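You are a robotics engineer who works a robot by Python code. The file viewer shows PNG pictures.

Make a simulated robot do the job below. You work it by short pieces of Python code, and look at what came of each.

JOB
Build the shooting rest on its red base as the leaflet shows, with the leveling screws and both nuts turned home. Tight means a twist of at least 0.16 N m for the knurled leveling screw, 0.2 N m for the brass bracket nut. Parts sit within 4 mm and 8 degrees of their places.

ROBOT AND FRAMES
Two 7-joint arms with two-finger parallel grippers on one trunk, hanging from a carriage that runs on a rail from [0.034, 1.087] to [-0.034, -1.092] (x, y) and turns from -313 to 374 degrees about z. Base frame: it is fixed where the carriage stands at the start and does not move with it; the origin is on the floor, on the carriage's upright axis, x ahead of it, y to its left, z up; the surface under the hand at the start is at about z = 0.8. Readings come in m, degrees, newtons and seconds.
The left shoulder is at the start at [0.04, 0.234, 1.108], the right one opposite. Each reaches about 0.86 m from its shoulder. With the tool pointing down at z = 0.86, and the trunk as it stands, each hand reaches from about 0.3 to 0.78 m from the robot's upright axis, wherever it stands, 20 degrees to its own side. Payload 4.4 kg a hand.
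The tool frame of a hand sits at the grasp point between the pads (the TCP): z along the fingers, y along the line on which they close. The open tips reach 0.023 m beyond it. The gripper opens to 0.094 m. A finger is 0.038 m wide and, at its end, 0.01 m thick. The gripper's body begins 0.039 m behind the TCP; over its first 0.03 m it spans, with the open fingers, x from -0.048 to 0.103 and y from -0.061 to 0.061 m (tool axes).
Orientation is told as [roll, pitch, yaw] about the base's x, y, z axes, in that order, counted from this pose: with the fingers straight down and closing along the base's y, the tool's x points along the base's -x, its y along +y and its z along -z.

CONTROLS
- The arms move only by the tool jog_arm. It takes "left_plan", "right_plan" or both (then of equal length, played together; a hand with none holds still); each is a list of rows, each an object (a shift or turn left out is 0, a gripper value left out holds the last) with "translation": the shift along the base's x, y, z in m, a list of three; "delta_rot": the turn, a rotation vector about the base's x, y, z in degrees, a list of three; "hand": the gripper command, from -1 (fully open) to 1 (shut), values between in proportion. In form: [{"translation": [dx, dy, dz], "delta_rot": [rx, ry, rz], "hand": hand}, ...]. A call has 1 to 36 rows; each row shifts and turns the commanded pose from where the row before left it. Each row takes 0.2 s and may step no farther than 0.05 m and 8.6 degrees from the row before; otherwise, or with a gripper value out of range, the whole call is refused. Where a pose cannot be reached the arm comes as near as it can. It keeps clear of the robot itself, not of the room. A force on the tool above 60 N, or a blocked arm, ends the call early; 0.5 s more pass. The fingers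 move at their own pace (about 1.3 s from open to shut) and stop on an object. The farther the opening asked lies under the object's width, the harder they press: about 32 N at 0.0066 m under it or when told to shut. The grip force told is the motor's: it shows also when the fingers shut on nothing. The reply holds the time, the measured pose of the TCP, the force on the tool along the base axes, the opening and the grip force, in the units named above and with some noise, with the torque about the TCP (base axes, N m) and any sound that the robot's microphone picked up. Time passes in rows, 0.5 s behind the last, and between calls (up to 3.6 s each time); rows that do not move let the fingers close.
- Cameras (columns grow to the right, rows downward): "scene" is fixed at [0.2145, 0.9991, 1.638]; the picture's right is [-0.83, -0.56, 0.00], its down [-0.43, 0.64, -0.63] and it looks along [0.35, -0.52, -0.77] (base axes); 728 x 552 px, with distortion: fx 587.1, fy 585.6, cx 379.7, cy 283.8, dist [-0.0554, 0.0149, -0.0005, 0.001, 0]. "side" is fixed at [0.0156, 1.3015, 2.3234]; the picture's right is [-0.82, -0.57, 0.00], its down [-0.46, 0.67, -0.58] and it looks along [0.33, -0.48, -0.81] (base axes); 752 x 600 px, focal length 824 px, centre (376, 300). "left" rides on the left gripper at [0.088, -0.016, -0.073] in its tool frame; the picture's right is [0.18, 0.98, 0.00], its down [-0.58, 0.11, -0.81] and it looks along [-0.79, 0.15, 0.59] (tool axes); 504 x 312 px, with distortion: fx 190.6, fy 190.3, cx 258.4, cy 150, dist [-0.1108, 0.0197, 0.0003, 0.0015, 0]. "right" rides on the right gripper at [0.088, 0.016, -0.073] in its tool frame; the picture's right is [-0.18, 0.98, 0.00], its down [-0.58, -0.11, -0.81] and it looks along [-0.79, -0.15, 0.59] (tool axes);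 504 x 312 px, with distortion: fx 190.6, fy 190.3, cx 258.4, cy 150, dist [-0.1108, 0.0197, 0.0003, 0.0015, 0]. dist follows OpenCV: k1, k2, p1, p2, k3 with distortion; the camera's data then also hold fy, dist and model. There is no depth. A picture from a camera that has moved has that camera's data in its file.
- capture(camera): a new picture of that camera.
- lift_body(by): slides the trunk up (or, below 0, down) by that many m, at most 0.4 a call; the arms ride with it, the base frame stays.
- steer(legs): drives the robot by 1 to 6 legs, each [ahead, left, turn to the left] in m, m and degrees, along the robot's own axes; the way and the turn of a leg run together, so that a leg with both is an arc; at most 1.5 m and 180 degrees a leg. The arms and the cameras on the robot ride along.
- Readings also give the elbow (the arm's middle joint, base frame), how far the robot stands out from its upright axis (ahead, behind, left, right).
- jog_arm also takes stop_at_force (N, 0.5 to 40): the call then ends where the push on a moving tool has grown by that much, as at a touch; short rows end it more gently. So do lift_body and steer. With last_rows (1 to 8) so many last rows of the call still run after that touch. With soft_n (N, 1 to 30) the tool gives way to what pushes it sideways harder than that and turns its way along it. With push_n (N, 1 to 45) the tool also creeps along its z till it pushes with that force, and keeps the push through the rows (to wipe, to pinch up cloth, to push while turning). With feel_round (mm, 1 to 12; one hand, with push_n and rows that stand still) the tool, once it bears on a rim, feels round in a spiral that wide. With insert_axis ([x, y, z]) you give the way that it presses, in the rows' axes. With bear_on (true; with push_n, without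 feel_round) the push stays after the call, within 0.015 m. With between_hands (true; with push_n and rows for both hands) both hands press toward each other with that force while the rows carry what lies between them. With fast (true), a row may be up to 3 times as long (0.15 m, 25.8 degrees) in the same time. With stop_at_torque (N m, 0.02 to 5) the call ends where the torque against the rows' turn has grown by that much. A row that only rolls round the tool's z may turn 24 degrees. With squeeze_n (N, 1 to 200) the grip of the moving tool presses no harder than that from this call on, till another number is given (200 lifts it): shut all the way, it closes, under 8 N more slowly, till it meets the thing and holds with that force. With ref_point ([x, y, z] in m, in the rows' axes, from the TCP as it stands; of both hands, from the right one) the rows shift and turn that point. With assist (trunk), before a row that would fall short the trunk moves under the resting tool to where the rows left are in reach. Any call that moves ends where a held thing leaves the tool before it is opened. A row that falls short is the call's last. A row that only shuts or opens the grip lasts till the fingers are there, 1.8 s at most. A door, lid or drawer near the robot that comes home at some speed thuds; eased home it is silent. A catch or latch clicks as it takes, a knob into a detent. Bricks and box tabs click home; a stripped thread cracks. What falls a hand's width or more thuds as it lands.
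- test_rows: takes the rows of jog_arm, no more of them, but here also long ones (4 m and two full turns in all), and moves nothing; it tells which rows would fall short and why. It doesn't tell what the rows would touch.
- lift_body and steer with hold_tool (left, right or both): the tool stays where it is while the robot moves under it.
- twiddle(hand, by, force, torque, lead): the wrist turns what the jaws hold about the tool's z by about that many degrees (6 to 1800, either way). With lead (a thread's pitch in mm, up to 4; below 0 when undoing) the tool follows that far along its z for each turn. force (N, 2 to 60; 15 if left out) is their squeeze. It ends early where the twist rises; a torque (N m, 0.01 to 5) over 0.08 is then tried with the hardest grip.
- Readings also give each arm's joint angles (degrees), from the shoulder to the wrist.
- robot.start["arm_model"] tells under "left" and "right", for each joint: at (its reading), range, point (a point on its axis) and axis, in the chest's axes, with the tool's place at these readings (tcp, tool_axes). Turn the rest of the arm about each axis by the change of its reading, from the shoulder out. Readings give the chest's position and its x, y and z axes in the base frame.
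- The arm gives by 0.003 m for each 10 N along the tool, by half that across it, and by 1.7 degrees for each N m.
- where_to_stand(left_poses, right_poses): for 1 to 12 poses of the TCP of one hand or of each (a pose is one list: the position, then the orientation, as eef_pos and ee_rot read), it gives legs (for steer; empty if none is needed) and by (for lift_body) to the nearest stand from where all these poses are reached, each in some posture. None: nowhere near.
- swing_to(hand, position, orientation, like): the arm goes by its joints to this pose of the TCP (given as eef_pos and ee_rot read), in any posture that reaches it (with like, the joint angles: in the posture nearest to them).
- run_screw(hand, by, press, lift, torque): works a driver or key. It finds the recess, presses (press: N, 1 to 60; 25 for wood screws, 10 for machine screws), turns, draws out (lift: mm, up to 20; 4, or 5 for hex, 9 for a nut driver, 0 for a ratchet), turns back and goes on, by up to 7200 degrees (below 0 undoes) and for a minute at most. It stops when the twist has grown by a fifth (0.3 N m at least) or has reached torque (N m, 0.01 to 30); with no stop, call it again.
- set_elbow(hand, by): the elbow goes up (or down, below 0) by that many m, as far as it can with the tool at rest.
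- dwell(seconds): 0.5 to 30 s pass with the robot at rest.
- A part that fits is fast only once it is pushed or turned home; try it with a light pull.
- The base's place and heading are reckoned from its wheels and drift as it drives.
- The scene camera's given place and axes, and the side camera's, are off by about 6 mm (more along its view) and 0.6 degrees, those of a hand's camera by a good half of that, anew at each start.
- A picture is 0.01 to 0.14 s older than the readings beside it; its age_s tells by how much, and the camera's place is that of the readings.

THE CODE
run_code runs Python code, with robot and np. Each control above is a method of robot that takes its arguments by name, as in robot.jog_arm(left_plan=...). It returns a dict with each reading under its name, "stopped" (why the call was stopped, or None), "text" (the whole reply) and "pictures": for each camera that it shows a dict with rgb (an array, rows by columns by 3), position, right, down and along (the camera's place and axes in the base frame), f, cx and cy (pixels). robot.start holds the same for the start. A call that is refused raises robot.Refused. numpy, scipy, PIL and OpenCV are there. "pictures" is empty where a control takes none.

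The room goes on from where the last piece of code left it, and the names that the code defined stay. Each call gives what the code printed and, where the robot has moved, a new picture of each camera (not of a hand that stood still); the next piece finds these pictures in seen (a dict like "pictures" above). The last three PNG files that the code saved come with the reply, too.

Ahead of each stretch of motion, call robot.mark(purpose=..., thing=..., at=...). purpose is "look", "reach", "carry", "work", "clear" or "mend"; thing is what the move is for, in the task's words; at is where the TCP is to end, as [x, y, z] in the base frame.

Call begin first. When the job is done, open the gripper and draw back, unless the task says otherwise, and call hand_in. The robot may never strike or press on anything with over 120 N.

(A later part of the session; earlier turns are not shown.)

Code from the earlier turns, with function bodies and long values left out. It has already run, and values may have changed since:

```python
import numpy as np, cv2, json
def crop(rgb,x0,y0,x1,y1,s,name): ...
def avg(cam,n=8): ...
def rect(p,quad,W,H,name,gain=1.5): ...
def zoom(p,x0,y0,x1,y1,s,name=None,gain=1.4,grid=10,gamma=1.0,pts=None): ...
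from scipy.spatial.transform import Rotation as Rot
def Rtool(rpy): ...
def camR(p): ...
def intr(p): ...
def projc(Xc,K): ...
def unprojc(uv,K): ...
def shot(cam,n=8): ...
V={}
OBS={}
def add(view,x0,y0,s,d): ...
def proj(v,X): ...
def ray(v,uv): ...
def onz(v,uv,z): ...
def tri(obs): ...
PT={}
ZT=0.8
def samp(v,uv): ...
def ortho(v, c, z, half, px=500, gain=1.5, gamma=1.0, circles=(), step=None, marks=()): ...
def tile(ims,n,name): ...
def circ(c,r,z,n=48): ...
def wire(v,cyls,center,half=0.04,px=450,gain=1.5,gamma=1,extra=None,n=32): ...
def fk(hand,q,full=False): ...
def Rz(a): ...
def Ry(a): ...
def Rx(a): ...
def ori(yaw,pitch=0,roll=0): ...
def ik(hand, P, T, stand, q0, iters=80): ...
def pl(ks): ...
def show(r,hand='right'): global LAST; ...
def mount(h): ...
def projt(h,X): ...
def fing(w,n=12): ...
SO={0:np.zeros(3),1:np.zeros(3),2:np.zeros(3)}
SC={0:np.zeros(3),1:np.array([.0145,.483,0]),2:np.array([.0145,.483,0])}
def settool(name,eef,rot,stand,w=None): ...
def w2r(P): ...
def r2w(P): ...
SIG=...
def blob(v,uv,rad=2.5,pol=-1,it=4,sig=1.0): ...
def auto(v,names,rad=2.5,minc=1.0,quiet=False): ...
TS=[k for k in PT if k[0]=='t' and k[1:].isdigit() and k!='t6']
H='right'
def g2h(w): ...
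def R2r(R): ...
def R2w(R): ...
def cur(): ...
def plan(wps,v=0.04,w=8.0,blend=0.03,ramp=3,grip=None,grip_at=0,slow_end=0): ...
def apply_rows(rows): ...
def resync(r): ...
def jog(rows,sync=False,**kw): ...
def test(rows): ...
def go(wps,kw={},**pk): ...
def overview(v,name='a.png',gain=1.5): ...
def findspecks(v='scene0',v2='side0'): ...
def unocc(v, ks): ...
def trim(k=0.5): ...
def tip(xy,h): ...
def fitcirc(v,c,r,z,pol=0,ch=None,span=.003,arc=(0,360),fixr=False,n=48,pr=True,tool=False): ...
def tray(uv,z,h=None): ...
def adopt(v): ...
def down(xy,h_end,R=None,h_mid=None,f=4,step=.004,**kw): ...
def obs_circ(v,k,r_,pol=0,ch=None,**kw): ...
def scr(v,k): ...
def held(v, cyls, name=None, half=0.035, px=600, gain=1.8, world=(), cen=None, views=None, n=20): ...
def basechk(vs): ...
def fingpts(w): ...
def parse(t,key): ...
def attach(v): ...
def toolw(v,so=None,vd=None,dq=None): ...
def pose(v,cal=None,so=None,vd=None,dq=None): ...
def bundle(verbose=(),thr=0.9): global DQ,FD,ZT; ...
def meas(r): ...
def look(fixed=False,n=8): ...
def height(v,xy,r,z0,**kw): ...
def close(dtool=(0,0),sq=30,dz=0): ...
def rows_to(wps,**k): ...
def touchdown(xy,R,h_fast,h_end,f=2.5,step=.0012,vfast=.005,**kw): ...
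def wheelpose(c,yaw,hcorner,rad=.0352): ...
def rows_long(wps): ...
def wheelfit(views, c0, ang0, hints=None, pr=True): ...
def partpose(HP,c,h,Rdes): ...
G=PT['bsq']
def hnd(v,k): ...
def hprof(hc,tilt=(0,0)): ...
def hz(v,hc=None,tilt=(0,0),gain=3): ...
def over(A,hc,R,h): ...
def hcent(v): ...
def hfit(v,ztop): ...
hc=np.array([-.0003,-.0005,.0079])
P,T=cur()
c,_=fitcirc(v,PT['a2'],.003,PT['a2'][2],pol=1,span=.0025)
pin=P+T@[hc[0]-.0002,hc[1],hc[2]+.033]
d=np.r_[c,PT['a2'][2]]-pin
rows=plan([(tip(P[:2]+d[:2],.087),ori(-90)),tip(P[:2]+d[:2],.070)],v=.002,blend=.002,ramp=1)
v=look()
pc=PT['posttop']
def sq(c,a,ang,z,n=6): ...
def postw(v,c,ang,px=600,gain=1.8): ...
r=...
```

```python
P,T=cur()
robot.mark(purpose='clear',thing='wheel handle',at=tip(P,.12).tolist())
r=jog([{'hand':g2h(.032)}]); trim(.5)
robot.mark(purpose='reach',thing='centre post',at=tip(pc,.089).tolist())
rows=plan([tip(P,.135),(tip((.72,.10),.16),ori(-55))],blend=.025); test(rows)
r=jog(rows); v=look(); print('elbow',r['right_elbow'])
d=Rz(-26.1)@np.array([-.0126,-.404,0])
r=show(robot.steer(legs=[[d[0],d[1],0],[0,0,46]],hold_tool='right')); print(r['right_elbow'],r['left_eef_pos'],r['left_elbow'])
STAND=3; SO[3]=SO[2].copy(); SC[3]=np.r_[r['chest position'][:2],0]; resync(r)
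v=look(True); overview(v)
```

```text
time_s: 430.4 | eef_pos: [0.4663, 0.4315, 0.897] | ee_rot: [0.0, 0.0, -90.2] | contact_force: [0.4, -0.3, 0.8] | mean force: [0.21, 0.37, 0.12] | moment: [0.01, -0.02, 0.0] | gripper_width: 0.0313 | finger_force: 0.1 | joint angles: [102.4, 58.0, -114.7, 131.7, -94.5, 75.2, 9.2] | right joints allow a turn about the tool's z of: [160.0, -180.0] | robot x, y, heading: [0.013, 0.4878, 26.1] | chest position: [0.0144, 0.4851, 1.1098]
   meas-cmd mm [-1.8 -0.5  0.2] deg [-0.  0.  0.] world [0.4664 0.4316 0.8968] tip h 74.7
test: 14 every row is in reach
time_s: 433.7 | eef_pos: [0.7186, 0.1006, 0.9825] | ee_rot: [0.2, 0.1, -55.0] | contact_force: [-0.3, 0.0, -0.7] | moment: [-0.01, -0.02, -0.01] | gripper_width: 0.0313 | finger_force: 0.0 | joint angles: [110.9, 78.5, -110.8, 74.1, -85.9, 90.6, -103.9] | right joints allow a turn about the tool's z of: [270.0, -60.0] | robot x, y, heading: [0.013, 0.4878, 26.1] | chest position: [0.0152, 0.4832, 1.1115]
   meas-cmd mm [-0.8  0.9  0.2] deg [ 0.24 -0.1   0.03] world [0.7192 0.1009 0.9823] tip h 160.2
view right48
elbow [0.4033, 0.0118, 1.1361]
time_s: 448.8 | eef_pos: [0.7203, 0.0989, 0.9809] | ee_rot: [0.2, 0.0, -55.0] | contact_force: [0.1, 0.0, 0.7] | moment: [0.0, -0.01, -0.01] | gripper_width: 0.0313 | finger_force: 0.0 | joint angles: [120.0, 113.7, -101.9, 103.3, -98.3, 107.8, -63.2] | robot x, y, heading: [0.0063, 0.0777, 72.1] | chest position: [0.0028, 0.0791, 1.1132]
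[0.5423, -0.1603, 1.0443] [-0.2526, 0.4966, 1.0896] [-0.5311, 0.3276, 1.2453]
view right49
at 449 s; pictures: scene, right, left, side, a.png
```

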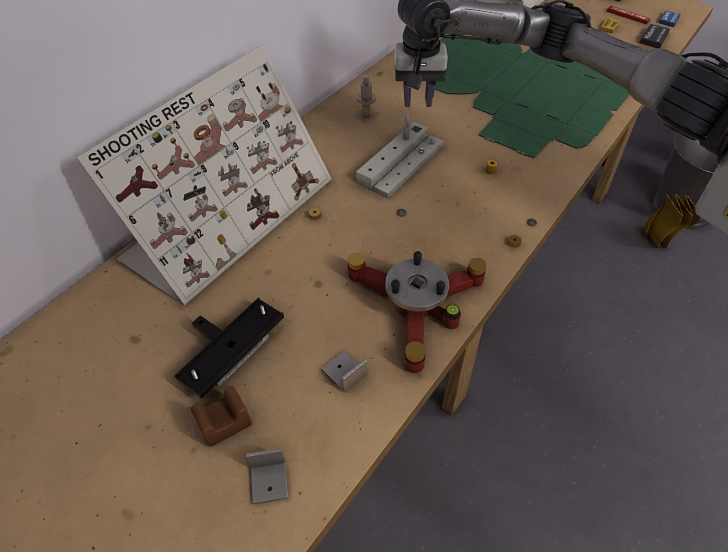

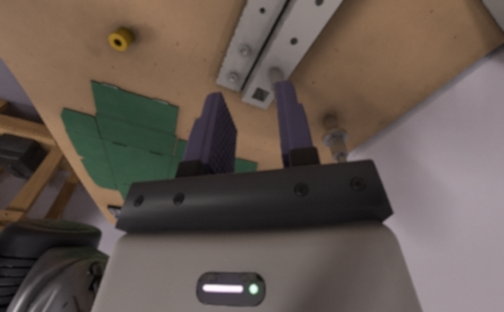

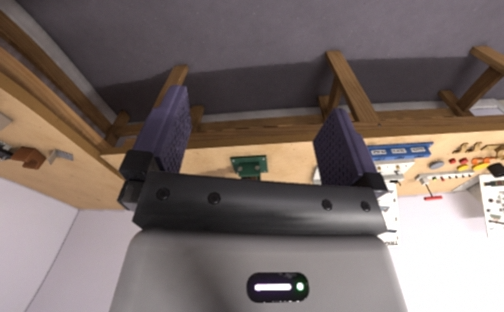

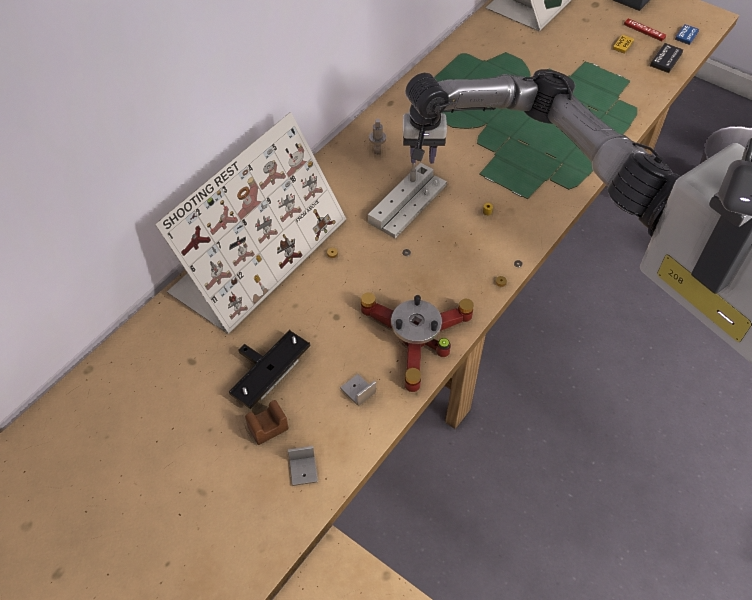

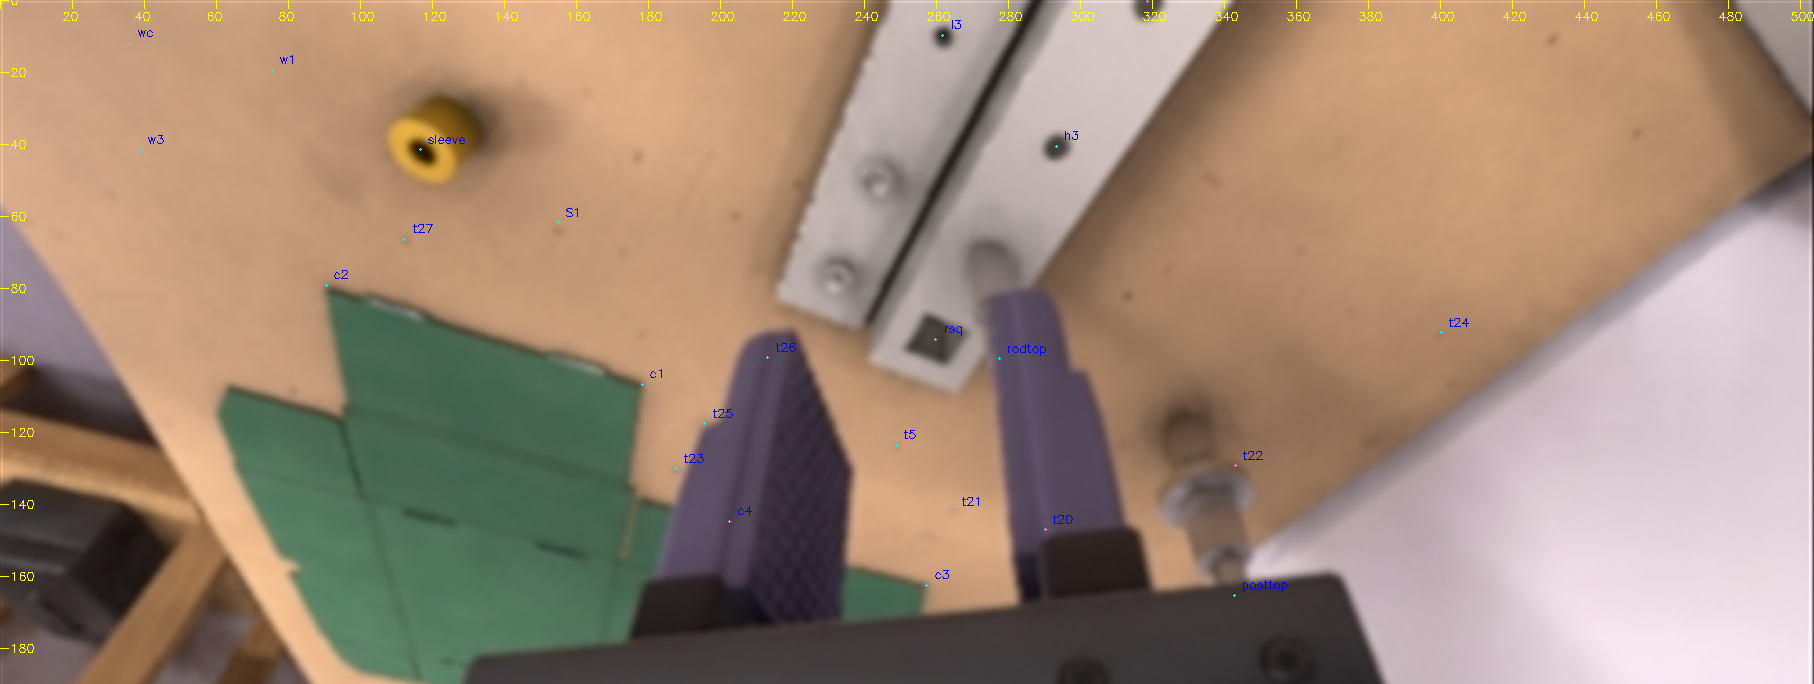

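```python
for vv in('right48','right49'):
    auto(vv,['l3','h3','t27','t5','t21','t22','t24'],2.5,1.2); obs_circ(vv,'sleeve',.0045,pol=1,span=.0025)
# specks near the post, seen from the hand
nsp=[0]
def newspecks(v,uvs,others=()):
    for uv in uvs:
        o,top,d=blob(v,np.array(uv,float),2.5,sig=1.0); k='t%d'%(200+nsp[0]); nsp[0]+=1; PT[k]=onz(v,o,ZT); OBS[(v,k)]=o; TS.append(k)
        for vv in others: auto(vv,unocc(vv,[k]),2,1.3,quiet=True)
newspecks('right49',np.array([(1127,296),(1213,180),(1553,39),(1637,132),(637,157),(736,216),(558,230),(1300,249)])/3.6,['right48','scene0','side0','right19','right29','right30'])
bundle(['posttop']); adopt('right49'); pc=PT['posttop'].copy()
rows=plan([(tip(pc,.15),ori(-55)),tip(pc,.125)],blend=.02,slow_end=1); test(rows)
r=jog(rows); v=look(True); overview(v); print(r['right_elbow'])
```

```text
right48 l3(35.0,0.7) h3(37.7,0.5) t27(3.9,1.1) t5(1.5,0.7) t21(2.0,0.6) t22(2.8,1.5) t24(2.0,0.7)
right48 circle [0.5669 0.0239] r 4.22 mad 0.08
right49 l3(29.3,0.5) h3(30.4,0.4) t27(3.2,0.6) t5(1.7,0.7) t21(1.8,0.2) t22(2.9,1.7) t24(1.7,1.0)
right49 circle [0.5687 0.0228] r 4.17 mad 0.09
ZT 0.7991 cost 334.0 camR [3.1 2.6 2.1] [-0.07  0.21  0.18] DQ [-0.02 -0.   -0.01 -0.04  0.05 -0.04 -0.  ]
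stand [-0.3  0.2] 0.03 last view d right49 [-0.   0.   0.1] [ 0.07  0.02 -0.01]
posttop [0.9127 0.0052 0.9018] h=102.6
test: 9 every row is in reach
time_s: 451.1 | eef_pos: [0.9109, 0.0052, 0.9473] | ee_rot: [0.2, 0.0, -55.0] | contact_force: [-0.4, 0.1, -0.6] | moment: [0.03, -0.01, 0.0] | gripper_width: 0.0313 | finger_force: 0.0 | joint angles: [98.9, 95.9, -96.0, 43.2, -92.6, 91.0, -105.3] | right joints allow a turn about the tool's z of: [270.0, -60.0] | robot x, y, heading: [0.0063, 0.0777, 72.1] | chest position: [0.0027, 0.0777, 1.1088]
   meas-cmd mm [-2.   0.6  0.1] deg [ 0.14 -0.17  0.  ] world [0.9107 0.0058 0.9472] tip h 125.1
view right50
[0.5926, -0.0754, 1.106]
at 451 s; pictures: scene, right, side, a.png
```

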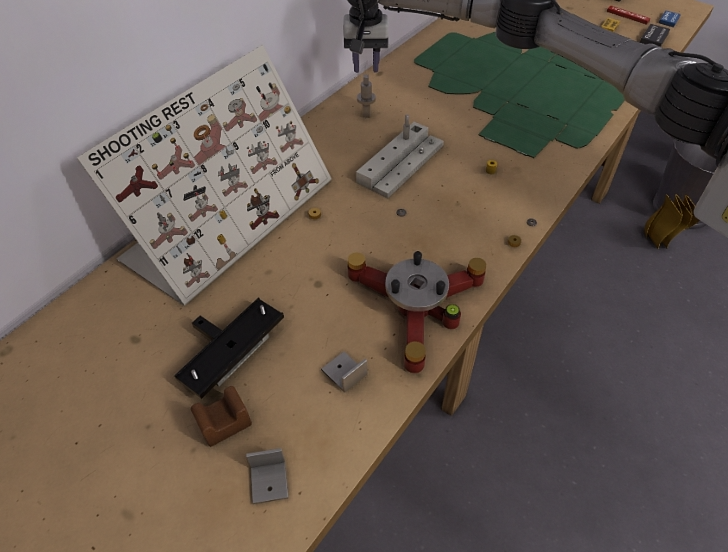

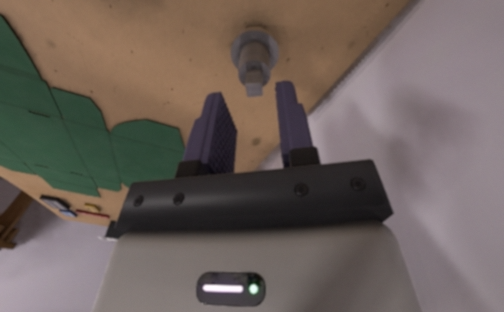

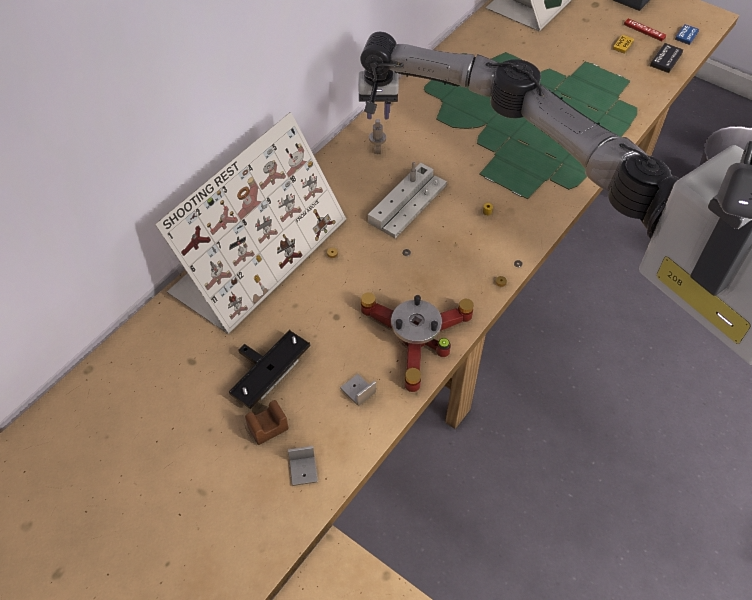

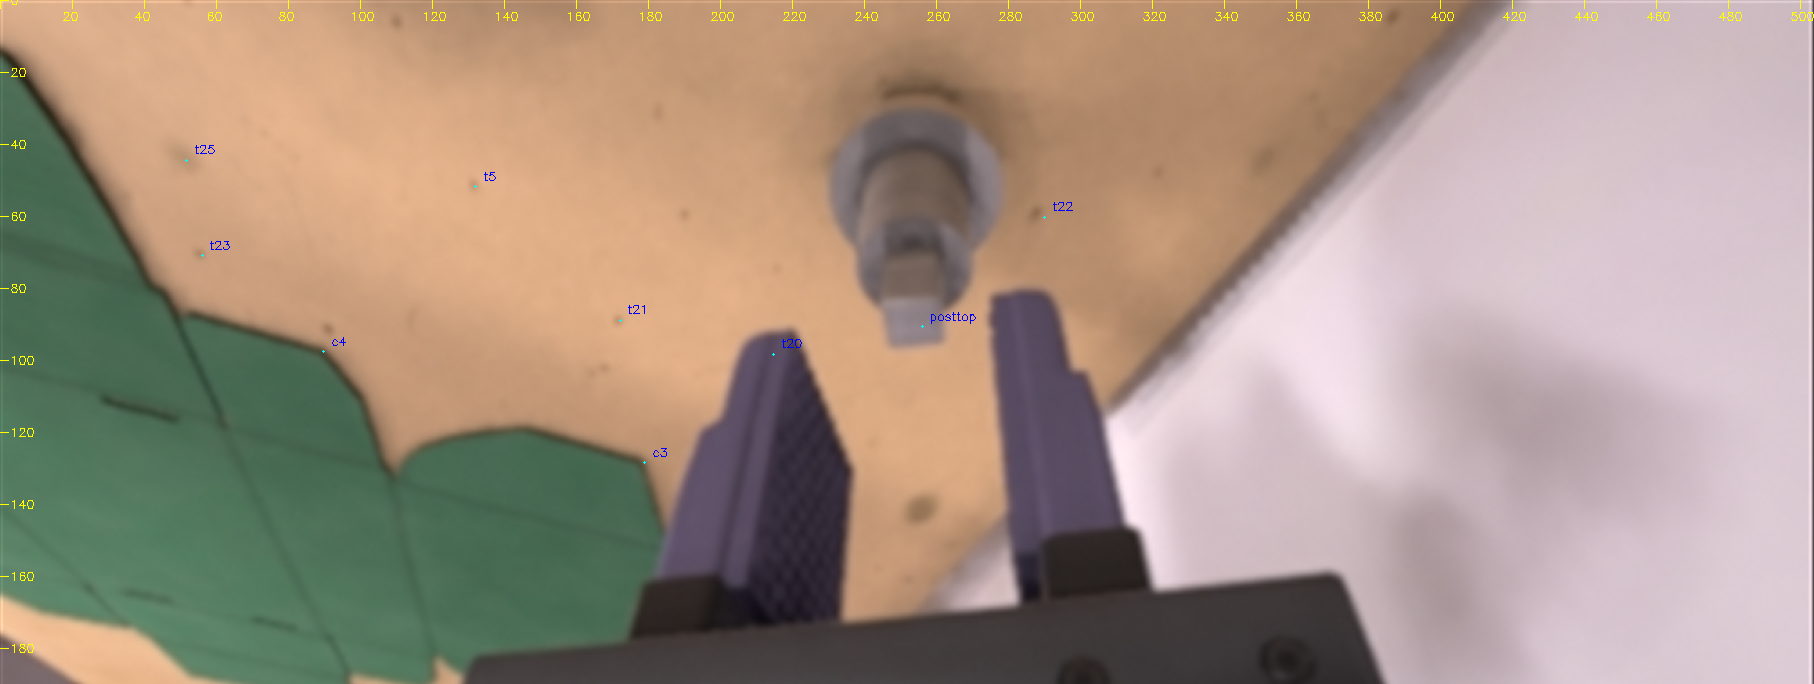

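```python
v='right50'; auto(v,['t5','t21','t23','t25'],2.5,1.2); auto(v,['t22'],4,1.2); add(v,0,0,3.6,dict(posttop=(914,321),c4=(324,351)))
OBS.pop(('right0','posttop'),None)
for vv,XY in(('right47',(1652-1200,547)),('right42',(428,1144-600)),('right39',(1016-600,1146-600))):
    c=np.array([0.91276285,0.00536002,ZT+.05]); u=proj(vv,c); C,R=pose(vv); hp=.06*V[vv]['K'][0]/((c-C)@R)[2]; OBS[(vv,'posttop')]=u-hp+np.array(XY)/600*2*hp
for vv in('right39','right47'): auto(vv,['t4','t32','h1','l1','l2','h2','t36','t39'],2.2,1.3)
SIG['posttop']=.4
bundle(['posttop']); pc=PT['posttop'].copy()
tile([ortho(v,pc,pc[2],.016,600,2,step=.005),ortho(v,pc,ZT+.087,.025,600,2,circles=[(*pc[:2],.0125)]),ortho(v,pc,ZT+.049,.03,600,2,circles=[(*pc[:2],.022)])]+[postw(vv,pc,33) for vv in(v,'right49','scene50')],3,'a.png')
```

```text
right50 t5(5.0,0.7) t21(5.2,0.5) t23(4.6,0.9) t25(2.5,0.5)
right50 t22(5.1,2.6)
right39 t4(4.7,0.7) t32(3.6,0.8) h1(8.9,0.6) h2(8.7,0.5) t36(2.1,0.7)
right47 t4(5.2,0.3) t32(2.9,0.4) h1(9.6,0.2) l1(8.0,0.1) l2(6.6,0.0) h2(6.4,0.1)
  res right48 t22 [-0.93 -0.75]
  res right49 t22 [-0.92 -0.61]
ZT 0.7990 cost 343.5 camR [3.1 2.7 2.1] [-0.07  0.21  0.18] DQ [-0.03 -0.01 -0.02 -0.03  0.05 -0.04  0.  ]
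stand [0.1 0.1] 0.06 last view d right50 [0.4 0.1 0.6] [ 0.    0.01 -0.  ]
posttop [0.9113 0.007  0.9036] h=104.6
at 451 s; pictures: a.png
```

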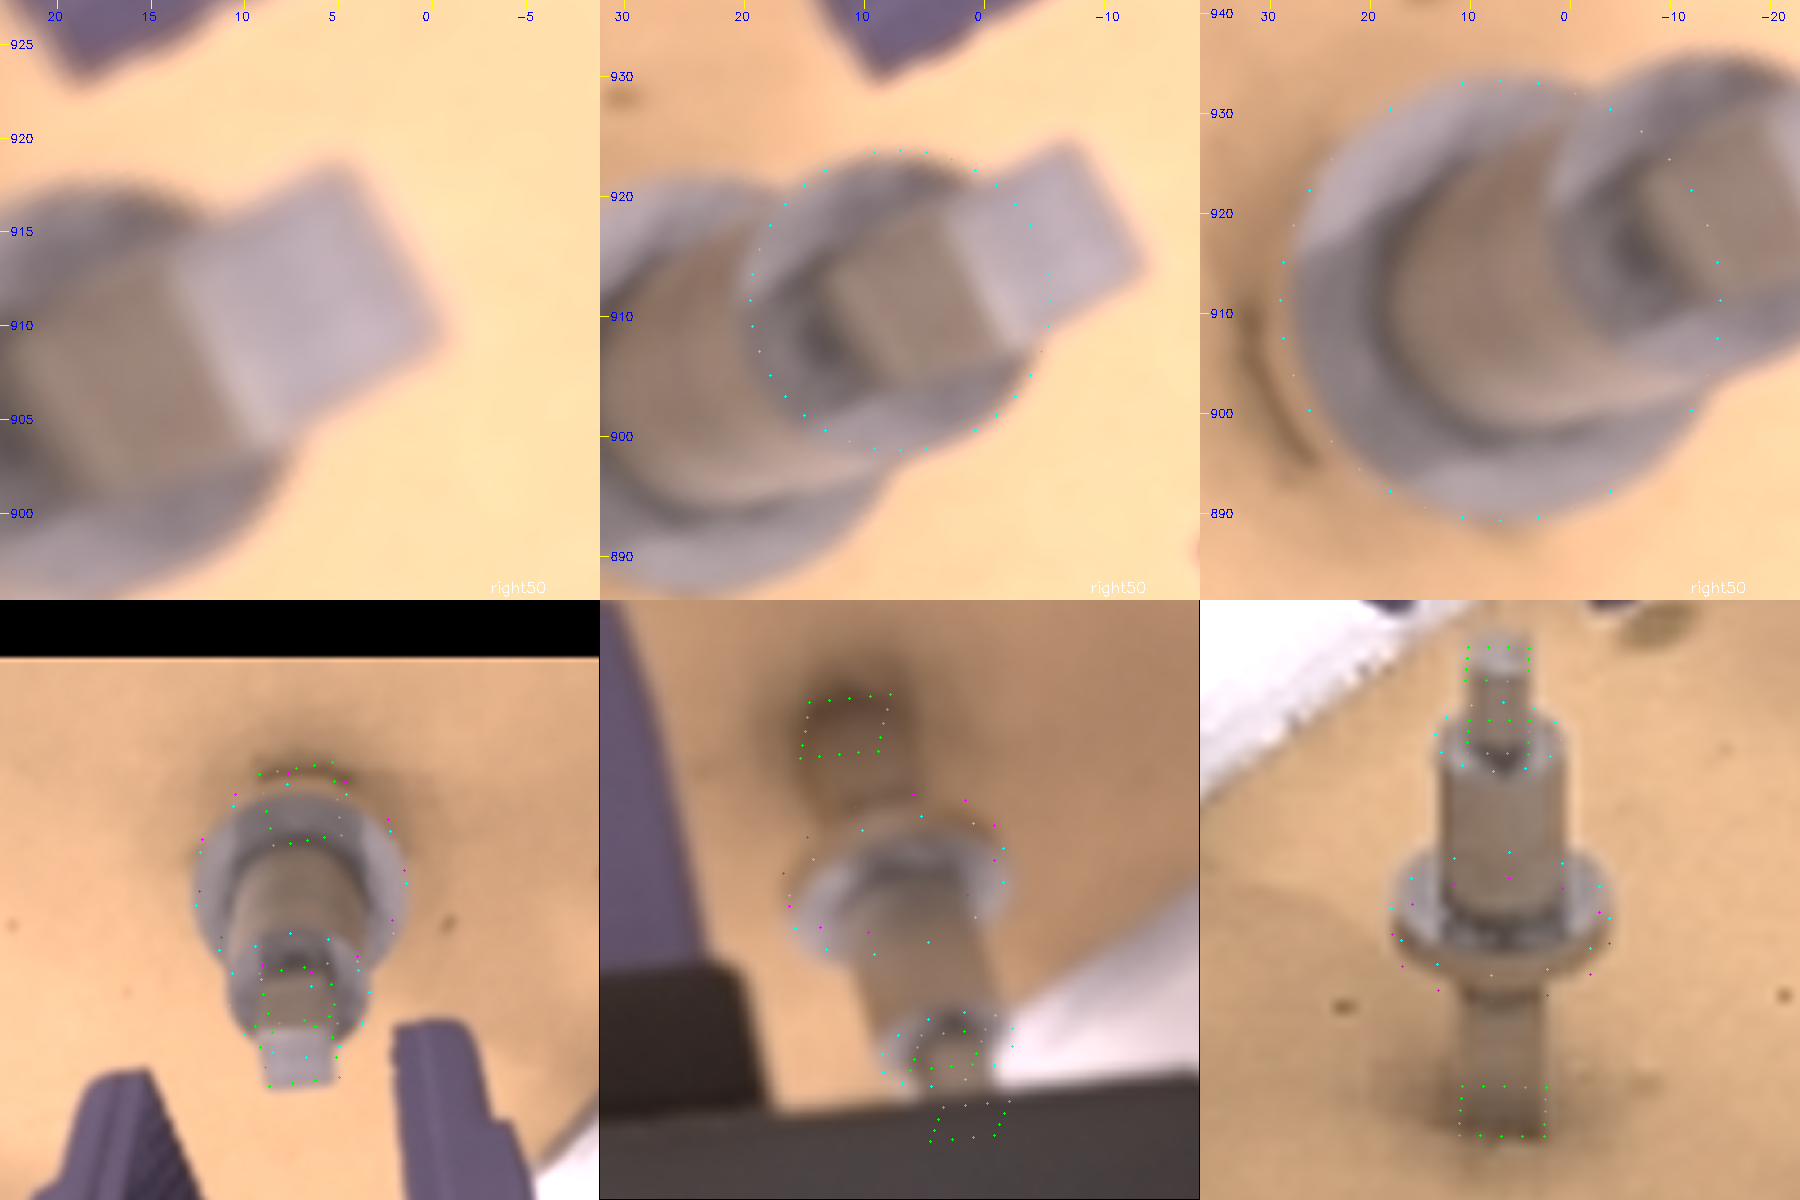

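```python
adopt(v); YP=-61.5; R_=ori(YP); o=R_@np.array([0,-.0005,0])
rows=plan([(tip(pc[:2]-o[:2],.108),R_),tip(pc[:2]-o[:2],.0885)],v=.012,blend=.006,slow_end=1)
r=jog(rows); v=look(); P,T=toolw(v); print(T.T@(pc-P)); tile([zoom(V[v],205,20,300,150,7,None,1.8)],1,'a.png')
```

```text
time_s: 452.5 | eef_pos: [0.911, 0.0076, 0.9118] | ee_rot: [-0.2, -0.3, -61.5] | contact_force: [0.1, 0.5, -0.9] | moment: [0.0, -0.02, -0.05] | gripper_width: 0.0313 | finger_force: 0.0 | joint angles: [95.1, 94.9, -102.5, 42.0, -85.0, 85.0, -99.2] | right joints allow a turn about the tool's z of: [270.0, -70.0] | robot x, y, heading: [0.0063, 0.0777, 72.1] | chest position: [0.0025, 0.0777, 1.1088]
   meas-cmd mm [-0.6  1.3  1.2] deg [-0.35  0.03  0.03] world [0.9112 0.0086 0.9117] tip h 89.7
view right51
[-0.00057867 -0.00043544  0.00832689]
at 453 s; pictures: scene, right, side, a.png
```

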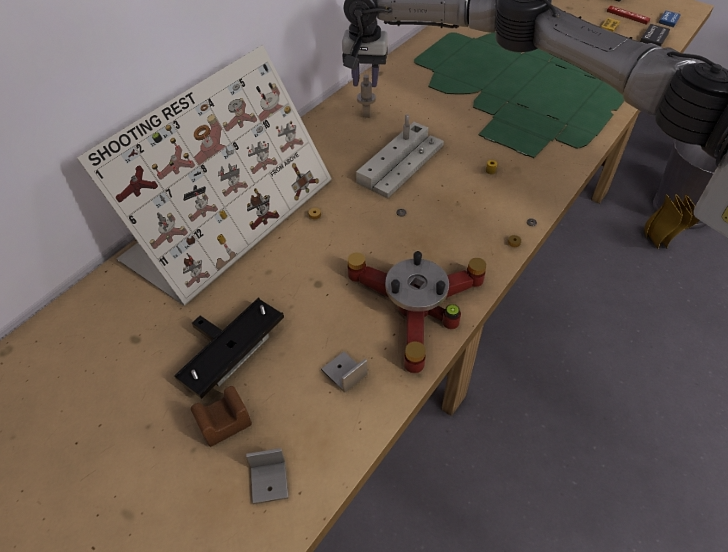

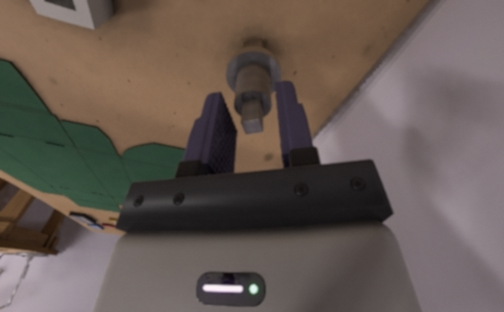

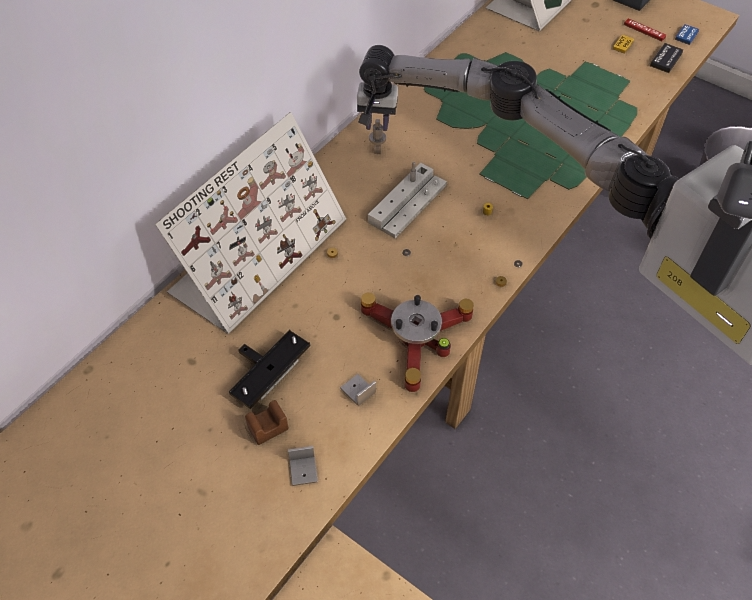

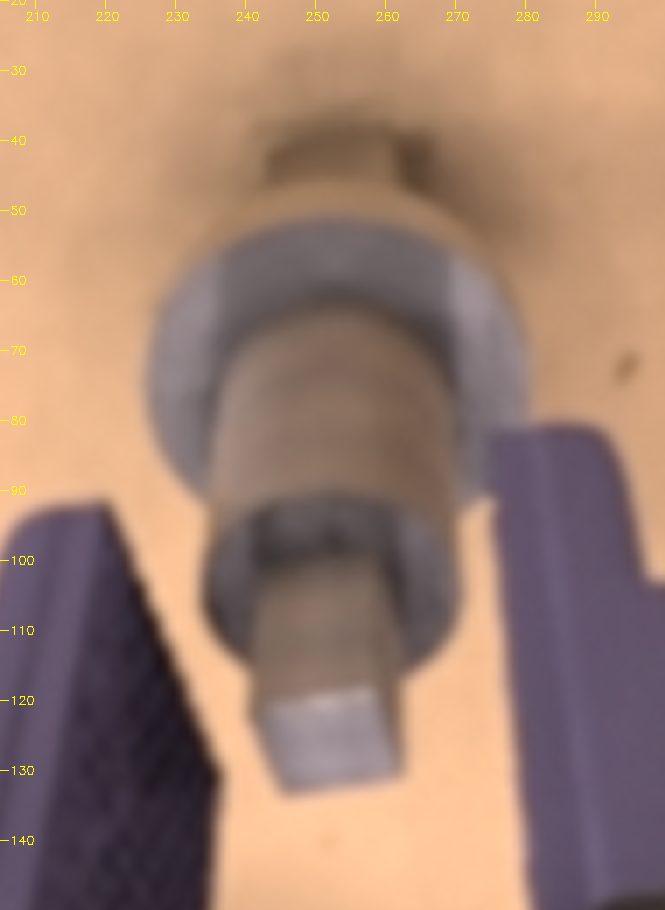

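```python
auto(v,['t22','t5','t21','t23'],3.5,1.2); bundle(); adopt(v); ZP=toolw(v)[0][2]-ZT; print('post foot in tool z',ZP)
r=close(sq=200); v=look()
cf,_=fitcirc(v,[0,0],.022,ZP-.049,pol=0,ch=(-1,0,1),span=.002,tool=True,arc=(-90,90))
if .009<r['right_gripper_width']<.013:
    G=PT['bsq']; P,T=cur()
    robot.mark(purpose='carry',thing='centre post',at=tip(G,.11).tolist())
    rows=plan([tip(P[:2]+[-.004,.002],.15),(tip(G[:2]+[.10,-.105],.20),ori(-80)),(tip(G,.197),ori(-89)),tip(G,.168)],blend=[.03,.05,.015],v=.035,slow_end=2); test(rows)
    r=jog(rows); v=look(True); overview(v); print(r['right_elbow'])
```

```text
right51 t22(5.5,0.9) t5(5.0,0.4) t21(4.5,0.3) t23(4.0,0.4)
  res right49 t22 [-1.   -0.64]
ZT 0.7990 cost 343.9 camR [3.1 2.7 2.1] [-0.07  0.21  0.18] DQ [-0.03 -0.01 -0.02 -0.03  0.05 -0.04  0.  ]
stand [0.2 0. ] 0.07 last view d right51 [0.3 0.1 0.1] [ 0.01 -0.03 -0.  ]
post foot in tool z 0.11296051532649454
time_s: 453.5 | eef_pos: [0.911, 0.0076, 0.9118] | ee_rot: [-0.2, -0.3, -61.5] | contact_force: [-0.4, 0.5, -0.2] | mean force: [0.01, 0.07, 0.19] | moment: [0.0, -0.01, -0.01] | gripper_width: 0.0116 | finger_force: 31.4 | joint angles: [95.1, 94.9, -102.5, 42.0, -85.0, 85.0, -99.2] | right joints allow a turn about the tool's z of: [270.0, -70.0] | robot x, y, heading: [0.0063, 0.0777, 72.1] | chest position: [0.0026, 0.0777, 1.1088]
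   meas-cmd mm [-0.5  0.6 -0.3] deg [-0.05 -0.03 -0.  ] world [0.9114 0.0086 0.9117] tip h 89.7
view right52
right52 circle [-0.0019 -0.0008] r 22.66 mad 0.10
test: 22 every row is in reach
time_s: 458.4 | eef_pos: [0.5101, 0.433, 0.9874] | ee_rot: [0.2, 0.0, -89.2] | contact_force: [-0.6, 0.3, -3.0] | moment: [0.01, 0.01, 0.03] | gripper_width: 0.0116 | finger_force: 31.9 | joint angles: [99.5, 65.2, -95.4, 105.6, -85.5, 92.2, 21.8] | right joints allow a turn about the tool's z of: [150.0, -190.0] | robot x, y, heading: [0.0063, 0.0777, 72.1] | chest position: [0.0023, 0.0776, 1.1093]
   meas-cmd mm [-0.6  0.3 -3. ] deg [-0.03 -0.13 -0.16] world [0.5098 0.4337 0.9871] tip h 165.0
view right53
[0.6066, 0.1201, 1.1369]
at 458 s; pictures: scene, right, side, a.png
```

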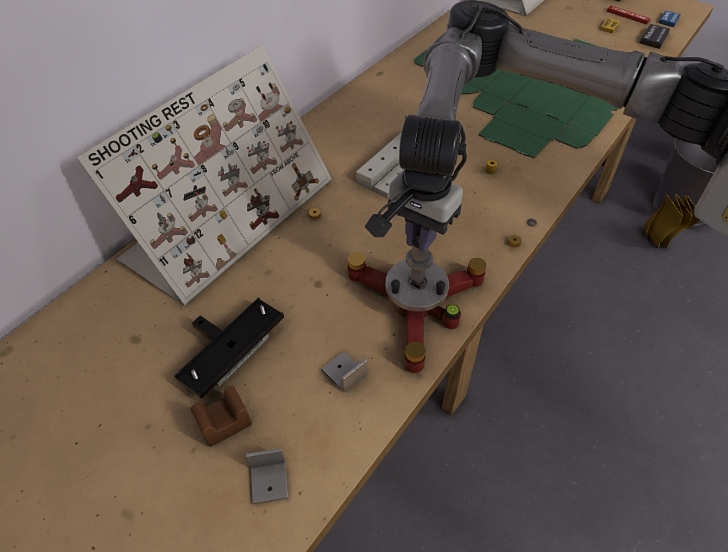

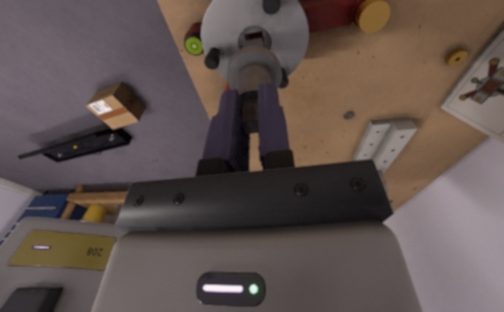

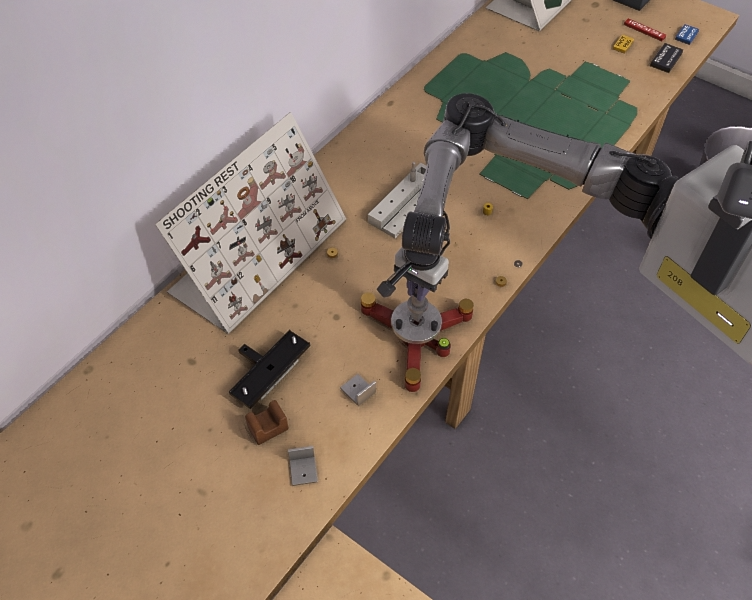

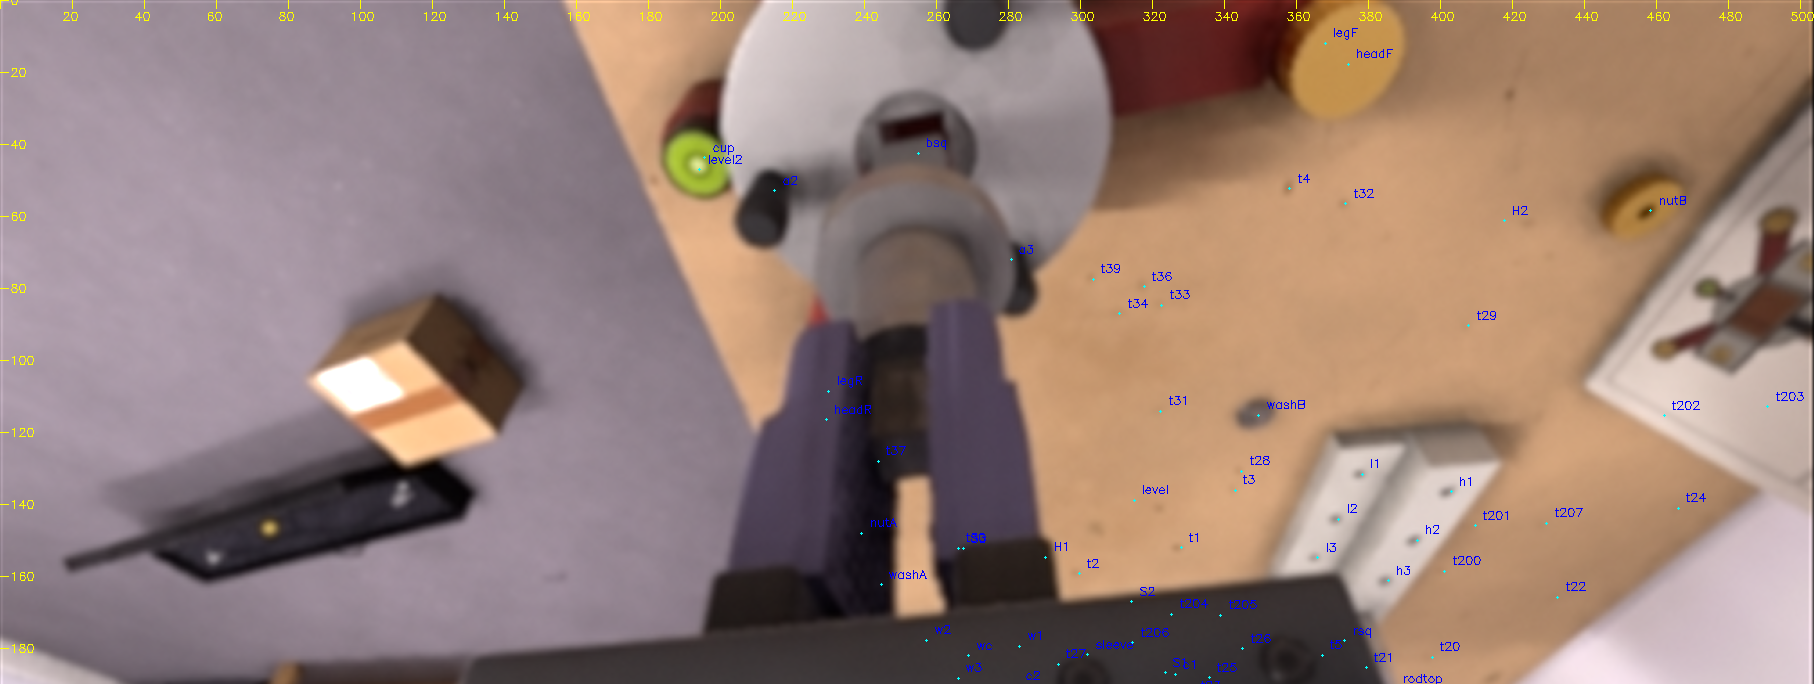

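```python
v='right53'; auto(v,['t4','t32','t36','t39','t29','t31','t1','t2','t3','h1','h2','h3','l1','l2','l3','nutB'],2.2,1.2); obs_circ(v,'headF',.0158,ch=(0,1,-.5),pol=0,span=.002,arc=(170,360)); add(v,0,0,3.6,dict(level2=(697,163)))
bundle(['bsq']); G=PT['bsq']; P,T=toolw(v)
print('top in tool',tray((252.7,126),ZP-.1046))
cf,_=fitcirc(v,[0,0],.0225,ZP-.049,pol=0,span=.002,tool=True,arc=(-80,80)); cb,_=fitcirc(v,[0,0],.0125,ZP-.049,pol=0,span=.002,tool=True,arc=(-60,60),fixr=True)
def postheld(v,ft,name):
    P,T=toolw(v); k=v[len(H):]; ims=[]
    top=np.array([-.0005,-.0005]); f=lambda z: top+(np.array(ft)-top)*(z-(ZP-.1046))/.1046
    def sqt(z,a): return P+(sq(f(z),a,0,z,5))@T.T
    X=np.vstack([sqt(ZP,.0175),P+circ(f(ZP-.049),.0225,ZP-.049,20)@T.T,P+circ(f(ZP-.042),.0225,ZP-.042,20)@T.T])
    for vv in(v,'scene'+k,'side'+k):
        c=P+T@[0,0,ZP-.015]; u=proj(vv,c); C,R=pose(vv); hp=.035*V[vv]['K'][0]/((c-C)@R)[2]
        ims.append(zoom(V[vv],u[0]-hp,u[1]-hp,u[0]+hp,u[1]+hp,300/hp,None,2,0,1,[((0,255,255),proj(vv,X)),((0,255,0),proj(vv,sq(G,.0181,1,G[2],5)))])[:600,:600])
    tile(ims,3,name); foot=P+T@[*ft,ZP]; print('foot',foot,(G-foot)*1e3,'yaw',np.degrees(np.arctan2(T[0,1],T[1,1])),np.degrees(Rot.from_matrix(T@ori(-89).T).as_rotvec())); return foot
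foot=postheld(v,(-.0012,-.0006),'a.png')
```

```text
right53 t4(5.6,0.5) t32(3.4,0.6) t36(2.6,0.8) t39(2.4,0.8) t29(1.2,1.1) t31(1.3,0.7) t1(3.8,1.2) t2(2.4,0.9) t3(1.7,0.9) h1(13.5,1.2) h2(13.1,1.1) h3(11.1,1.0) l1(10.8,0.9) l2(10.9,1.0) l3(7.0,1.1) nutB(12.5,1.2)
right53 circle [0.6349 0.4362] r 15.84 mad 0.09
ZT 0.7991 cost 355.3 camR [3.1 2.7 2. ] [-0.07  0.21  0.18] DQ [-0.03 -0.01 -0.01 -0.04  0.05 -0.03 -0.  ]
stand [ 0.4 -1.3] 0.15 last view d right53 [ 0.5 -0.3  0.2] [-0.03 -0.05  0.24]
bsq [0.5104 0.4334 0.8618] h=62.8
top in tool [-0.00056529 -0.00069309  0.00836052]
right53 circle [0.0034 0.0001] r 21.27 mad 0.10
right53 circle [-0.0008 -0.0014] r 12.50 mad 0.15
foot [0.51026147 0.43131971 0.87476965] [  0.16432192   2.12529363 -12.95495791] yaw 88.84221933228 [-0.07541661 -0.17435355  0.1576618 ]
at 458 s; pictures: a.png
```

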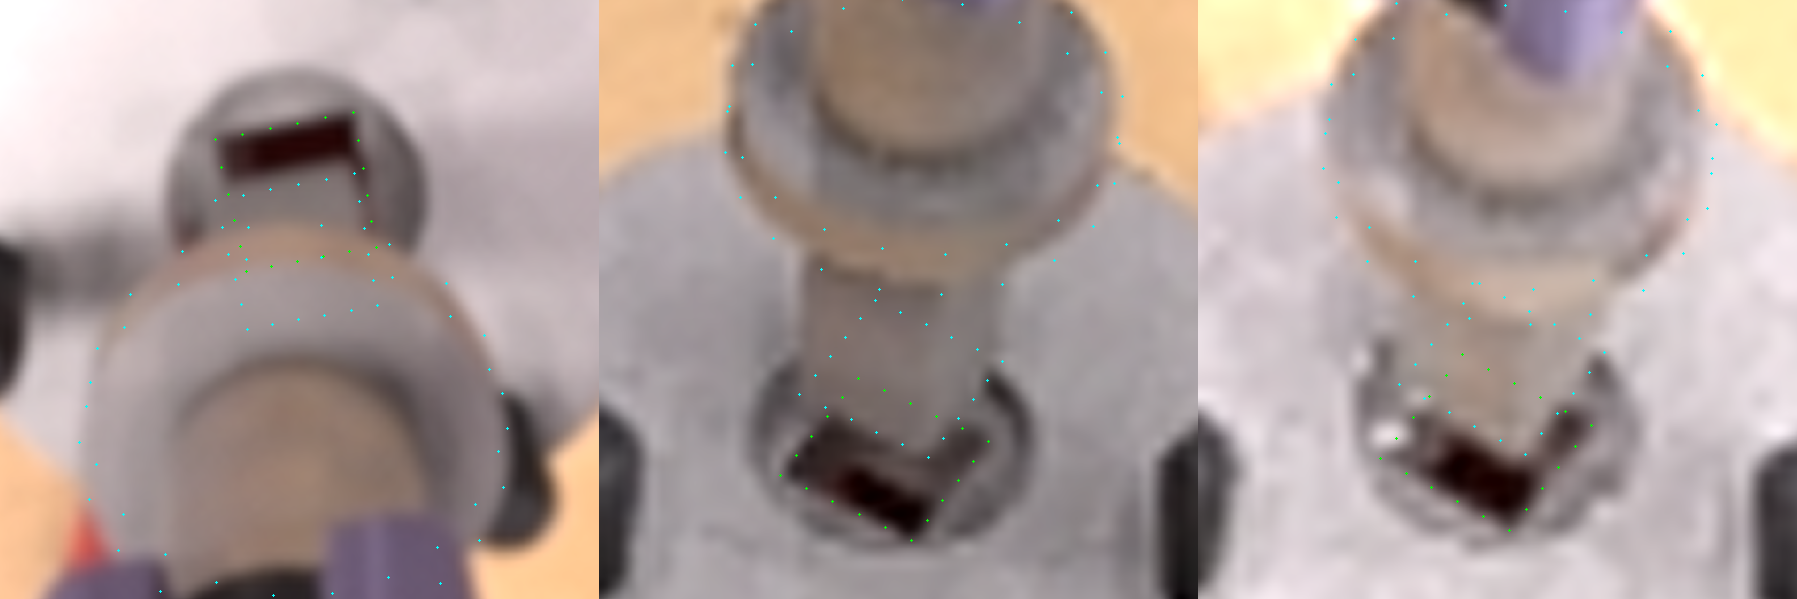

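```python
import inspect
P,T=cur()
print(P,T)
print(PT['bsq'],ZT)
```

```text
[0.5101139  0.43285084 0.99002258] [[-1.88491819e-02  9.99822338e-01  2.00174224e-18]
 [ 9.99822338e-01  1.88491819e-02  1.39705697e-18]
 [-8.32766434e-19  3.88324559e-19 -1.00000000e+00]]
[0.51042579 0.43344501 0.86181469] 0.7990525540556134
at 458 s; pictures: none, as the robot has not moved
```

```python
adopt('right53'); P,T=cur(); print(P,(P[2]-.023-ZT)*1e3)
xy=P[:2]+[.0001,.0016]
R=ori(-89)
robot.mark(purpose='carry',thing='centre post',at=tip(xy,.113).tolist())
rows=plan([(tip(xy,.160),R),(tip(xy,.109),R)],v=.003,blend=.003,ramp=1); print(len(rows))
r=jog(rows,stop_at_force=4)
```

```text
[0.51049316 0.4326798  0.9877297 ] 165.67714989001692
19
time_s: 460.2 | eef_pos: [0.51, 0.4346, 0.9744] | ee_rot: [-0.1, 0.4, -89.3] | contact_force: [-0.6, -0.4, -2.0] | moment: [-0.12, 0.01, -0.03] | gripper_width: 0.0115 | finger_force: 32.5 | joint angles: [98.4, 65.3, -96.5, 105.5, -86.4, 89.8, 21.7] | right joints allow a turn about the tool's z of: [150.0, -190.0] | robot x, y, heading: [0.0063, 0.0777, 72.1] | chest position: [0.0022, 0.0779, 1.1107] | stopped in row 7 (right hand): the force on the tool changed by as much as was asked; the commanded pose now lies on the row's line, as far along as the tool got
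STOPPED: stopped in row 7 (right hand): the force on the tool changed by as much as was asked; the commanded pose now lies on the row's line, as far along as the tool got
   meas-cmd mm [-1.2  0.4 43. ] deg [ 0.36  0.17 -0.17] world [0.5094 0.4347 0.9741] tip h 152.0
at 460 s; pictures: scene, right, side
```

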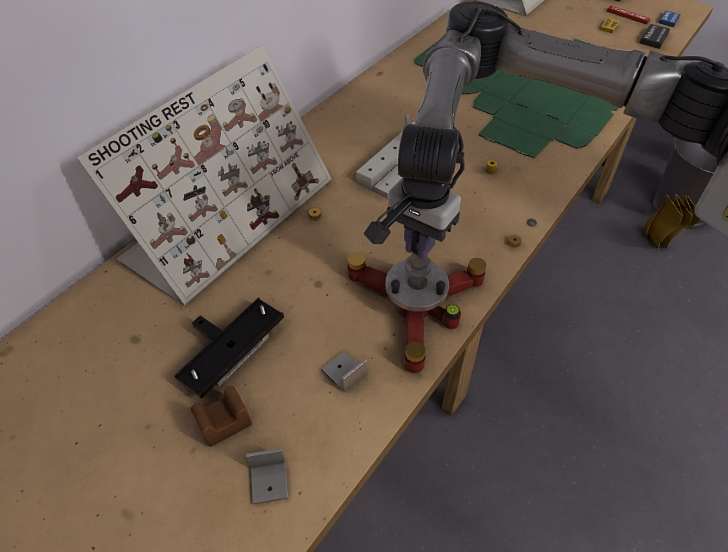

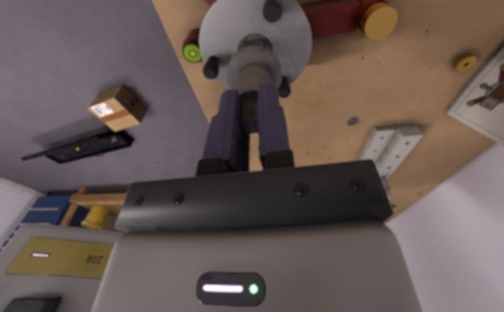

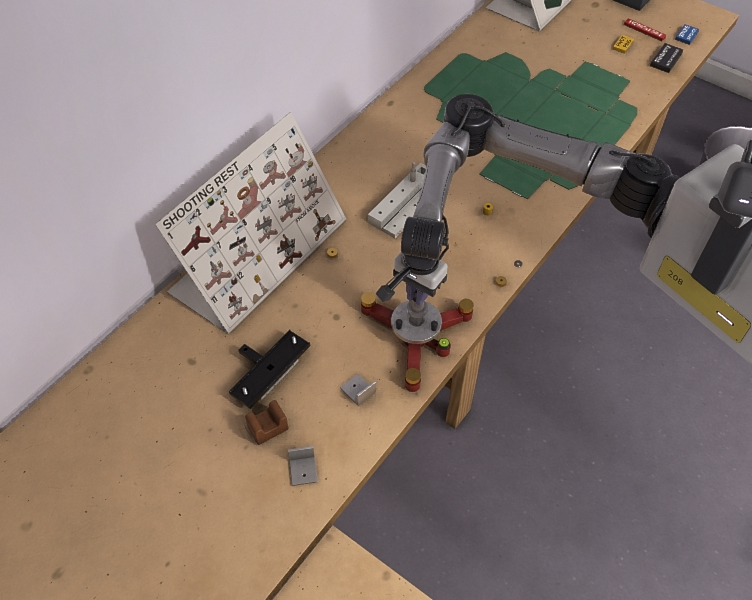

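```python
v=look(True)
overview(v,'ov.png',1.3)
print(toolw(v))
for k in ['time_s','right_contact_force','right_moment']: print(k,LAST[k])
```

```text
view right54
(array([0.50961218, 0.4346969 , 0.97441175]), array([[-0.01550892,  0.99987699, -0.00233979],
       [ 0.99986052,  0.01552309,  0.00616242],
       [ 0.00619799, -0.00224389, -0.99997827]]))
time_s 460.2
right_contact_force [-0.6, -0.4, -2.0]
right_moment [-0.12, 0.01, -0.03]
at 460 s; pictures: ov.png
```

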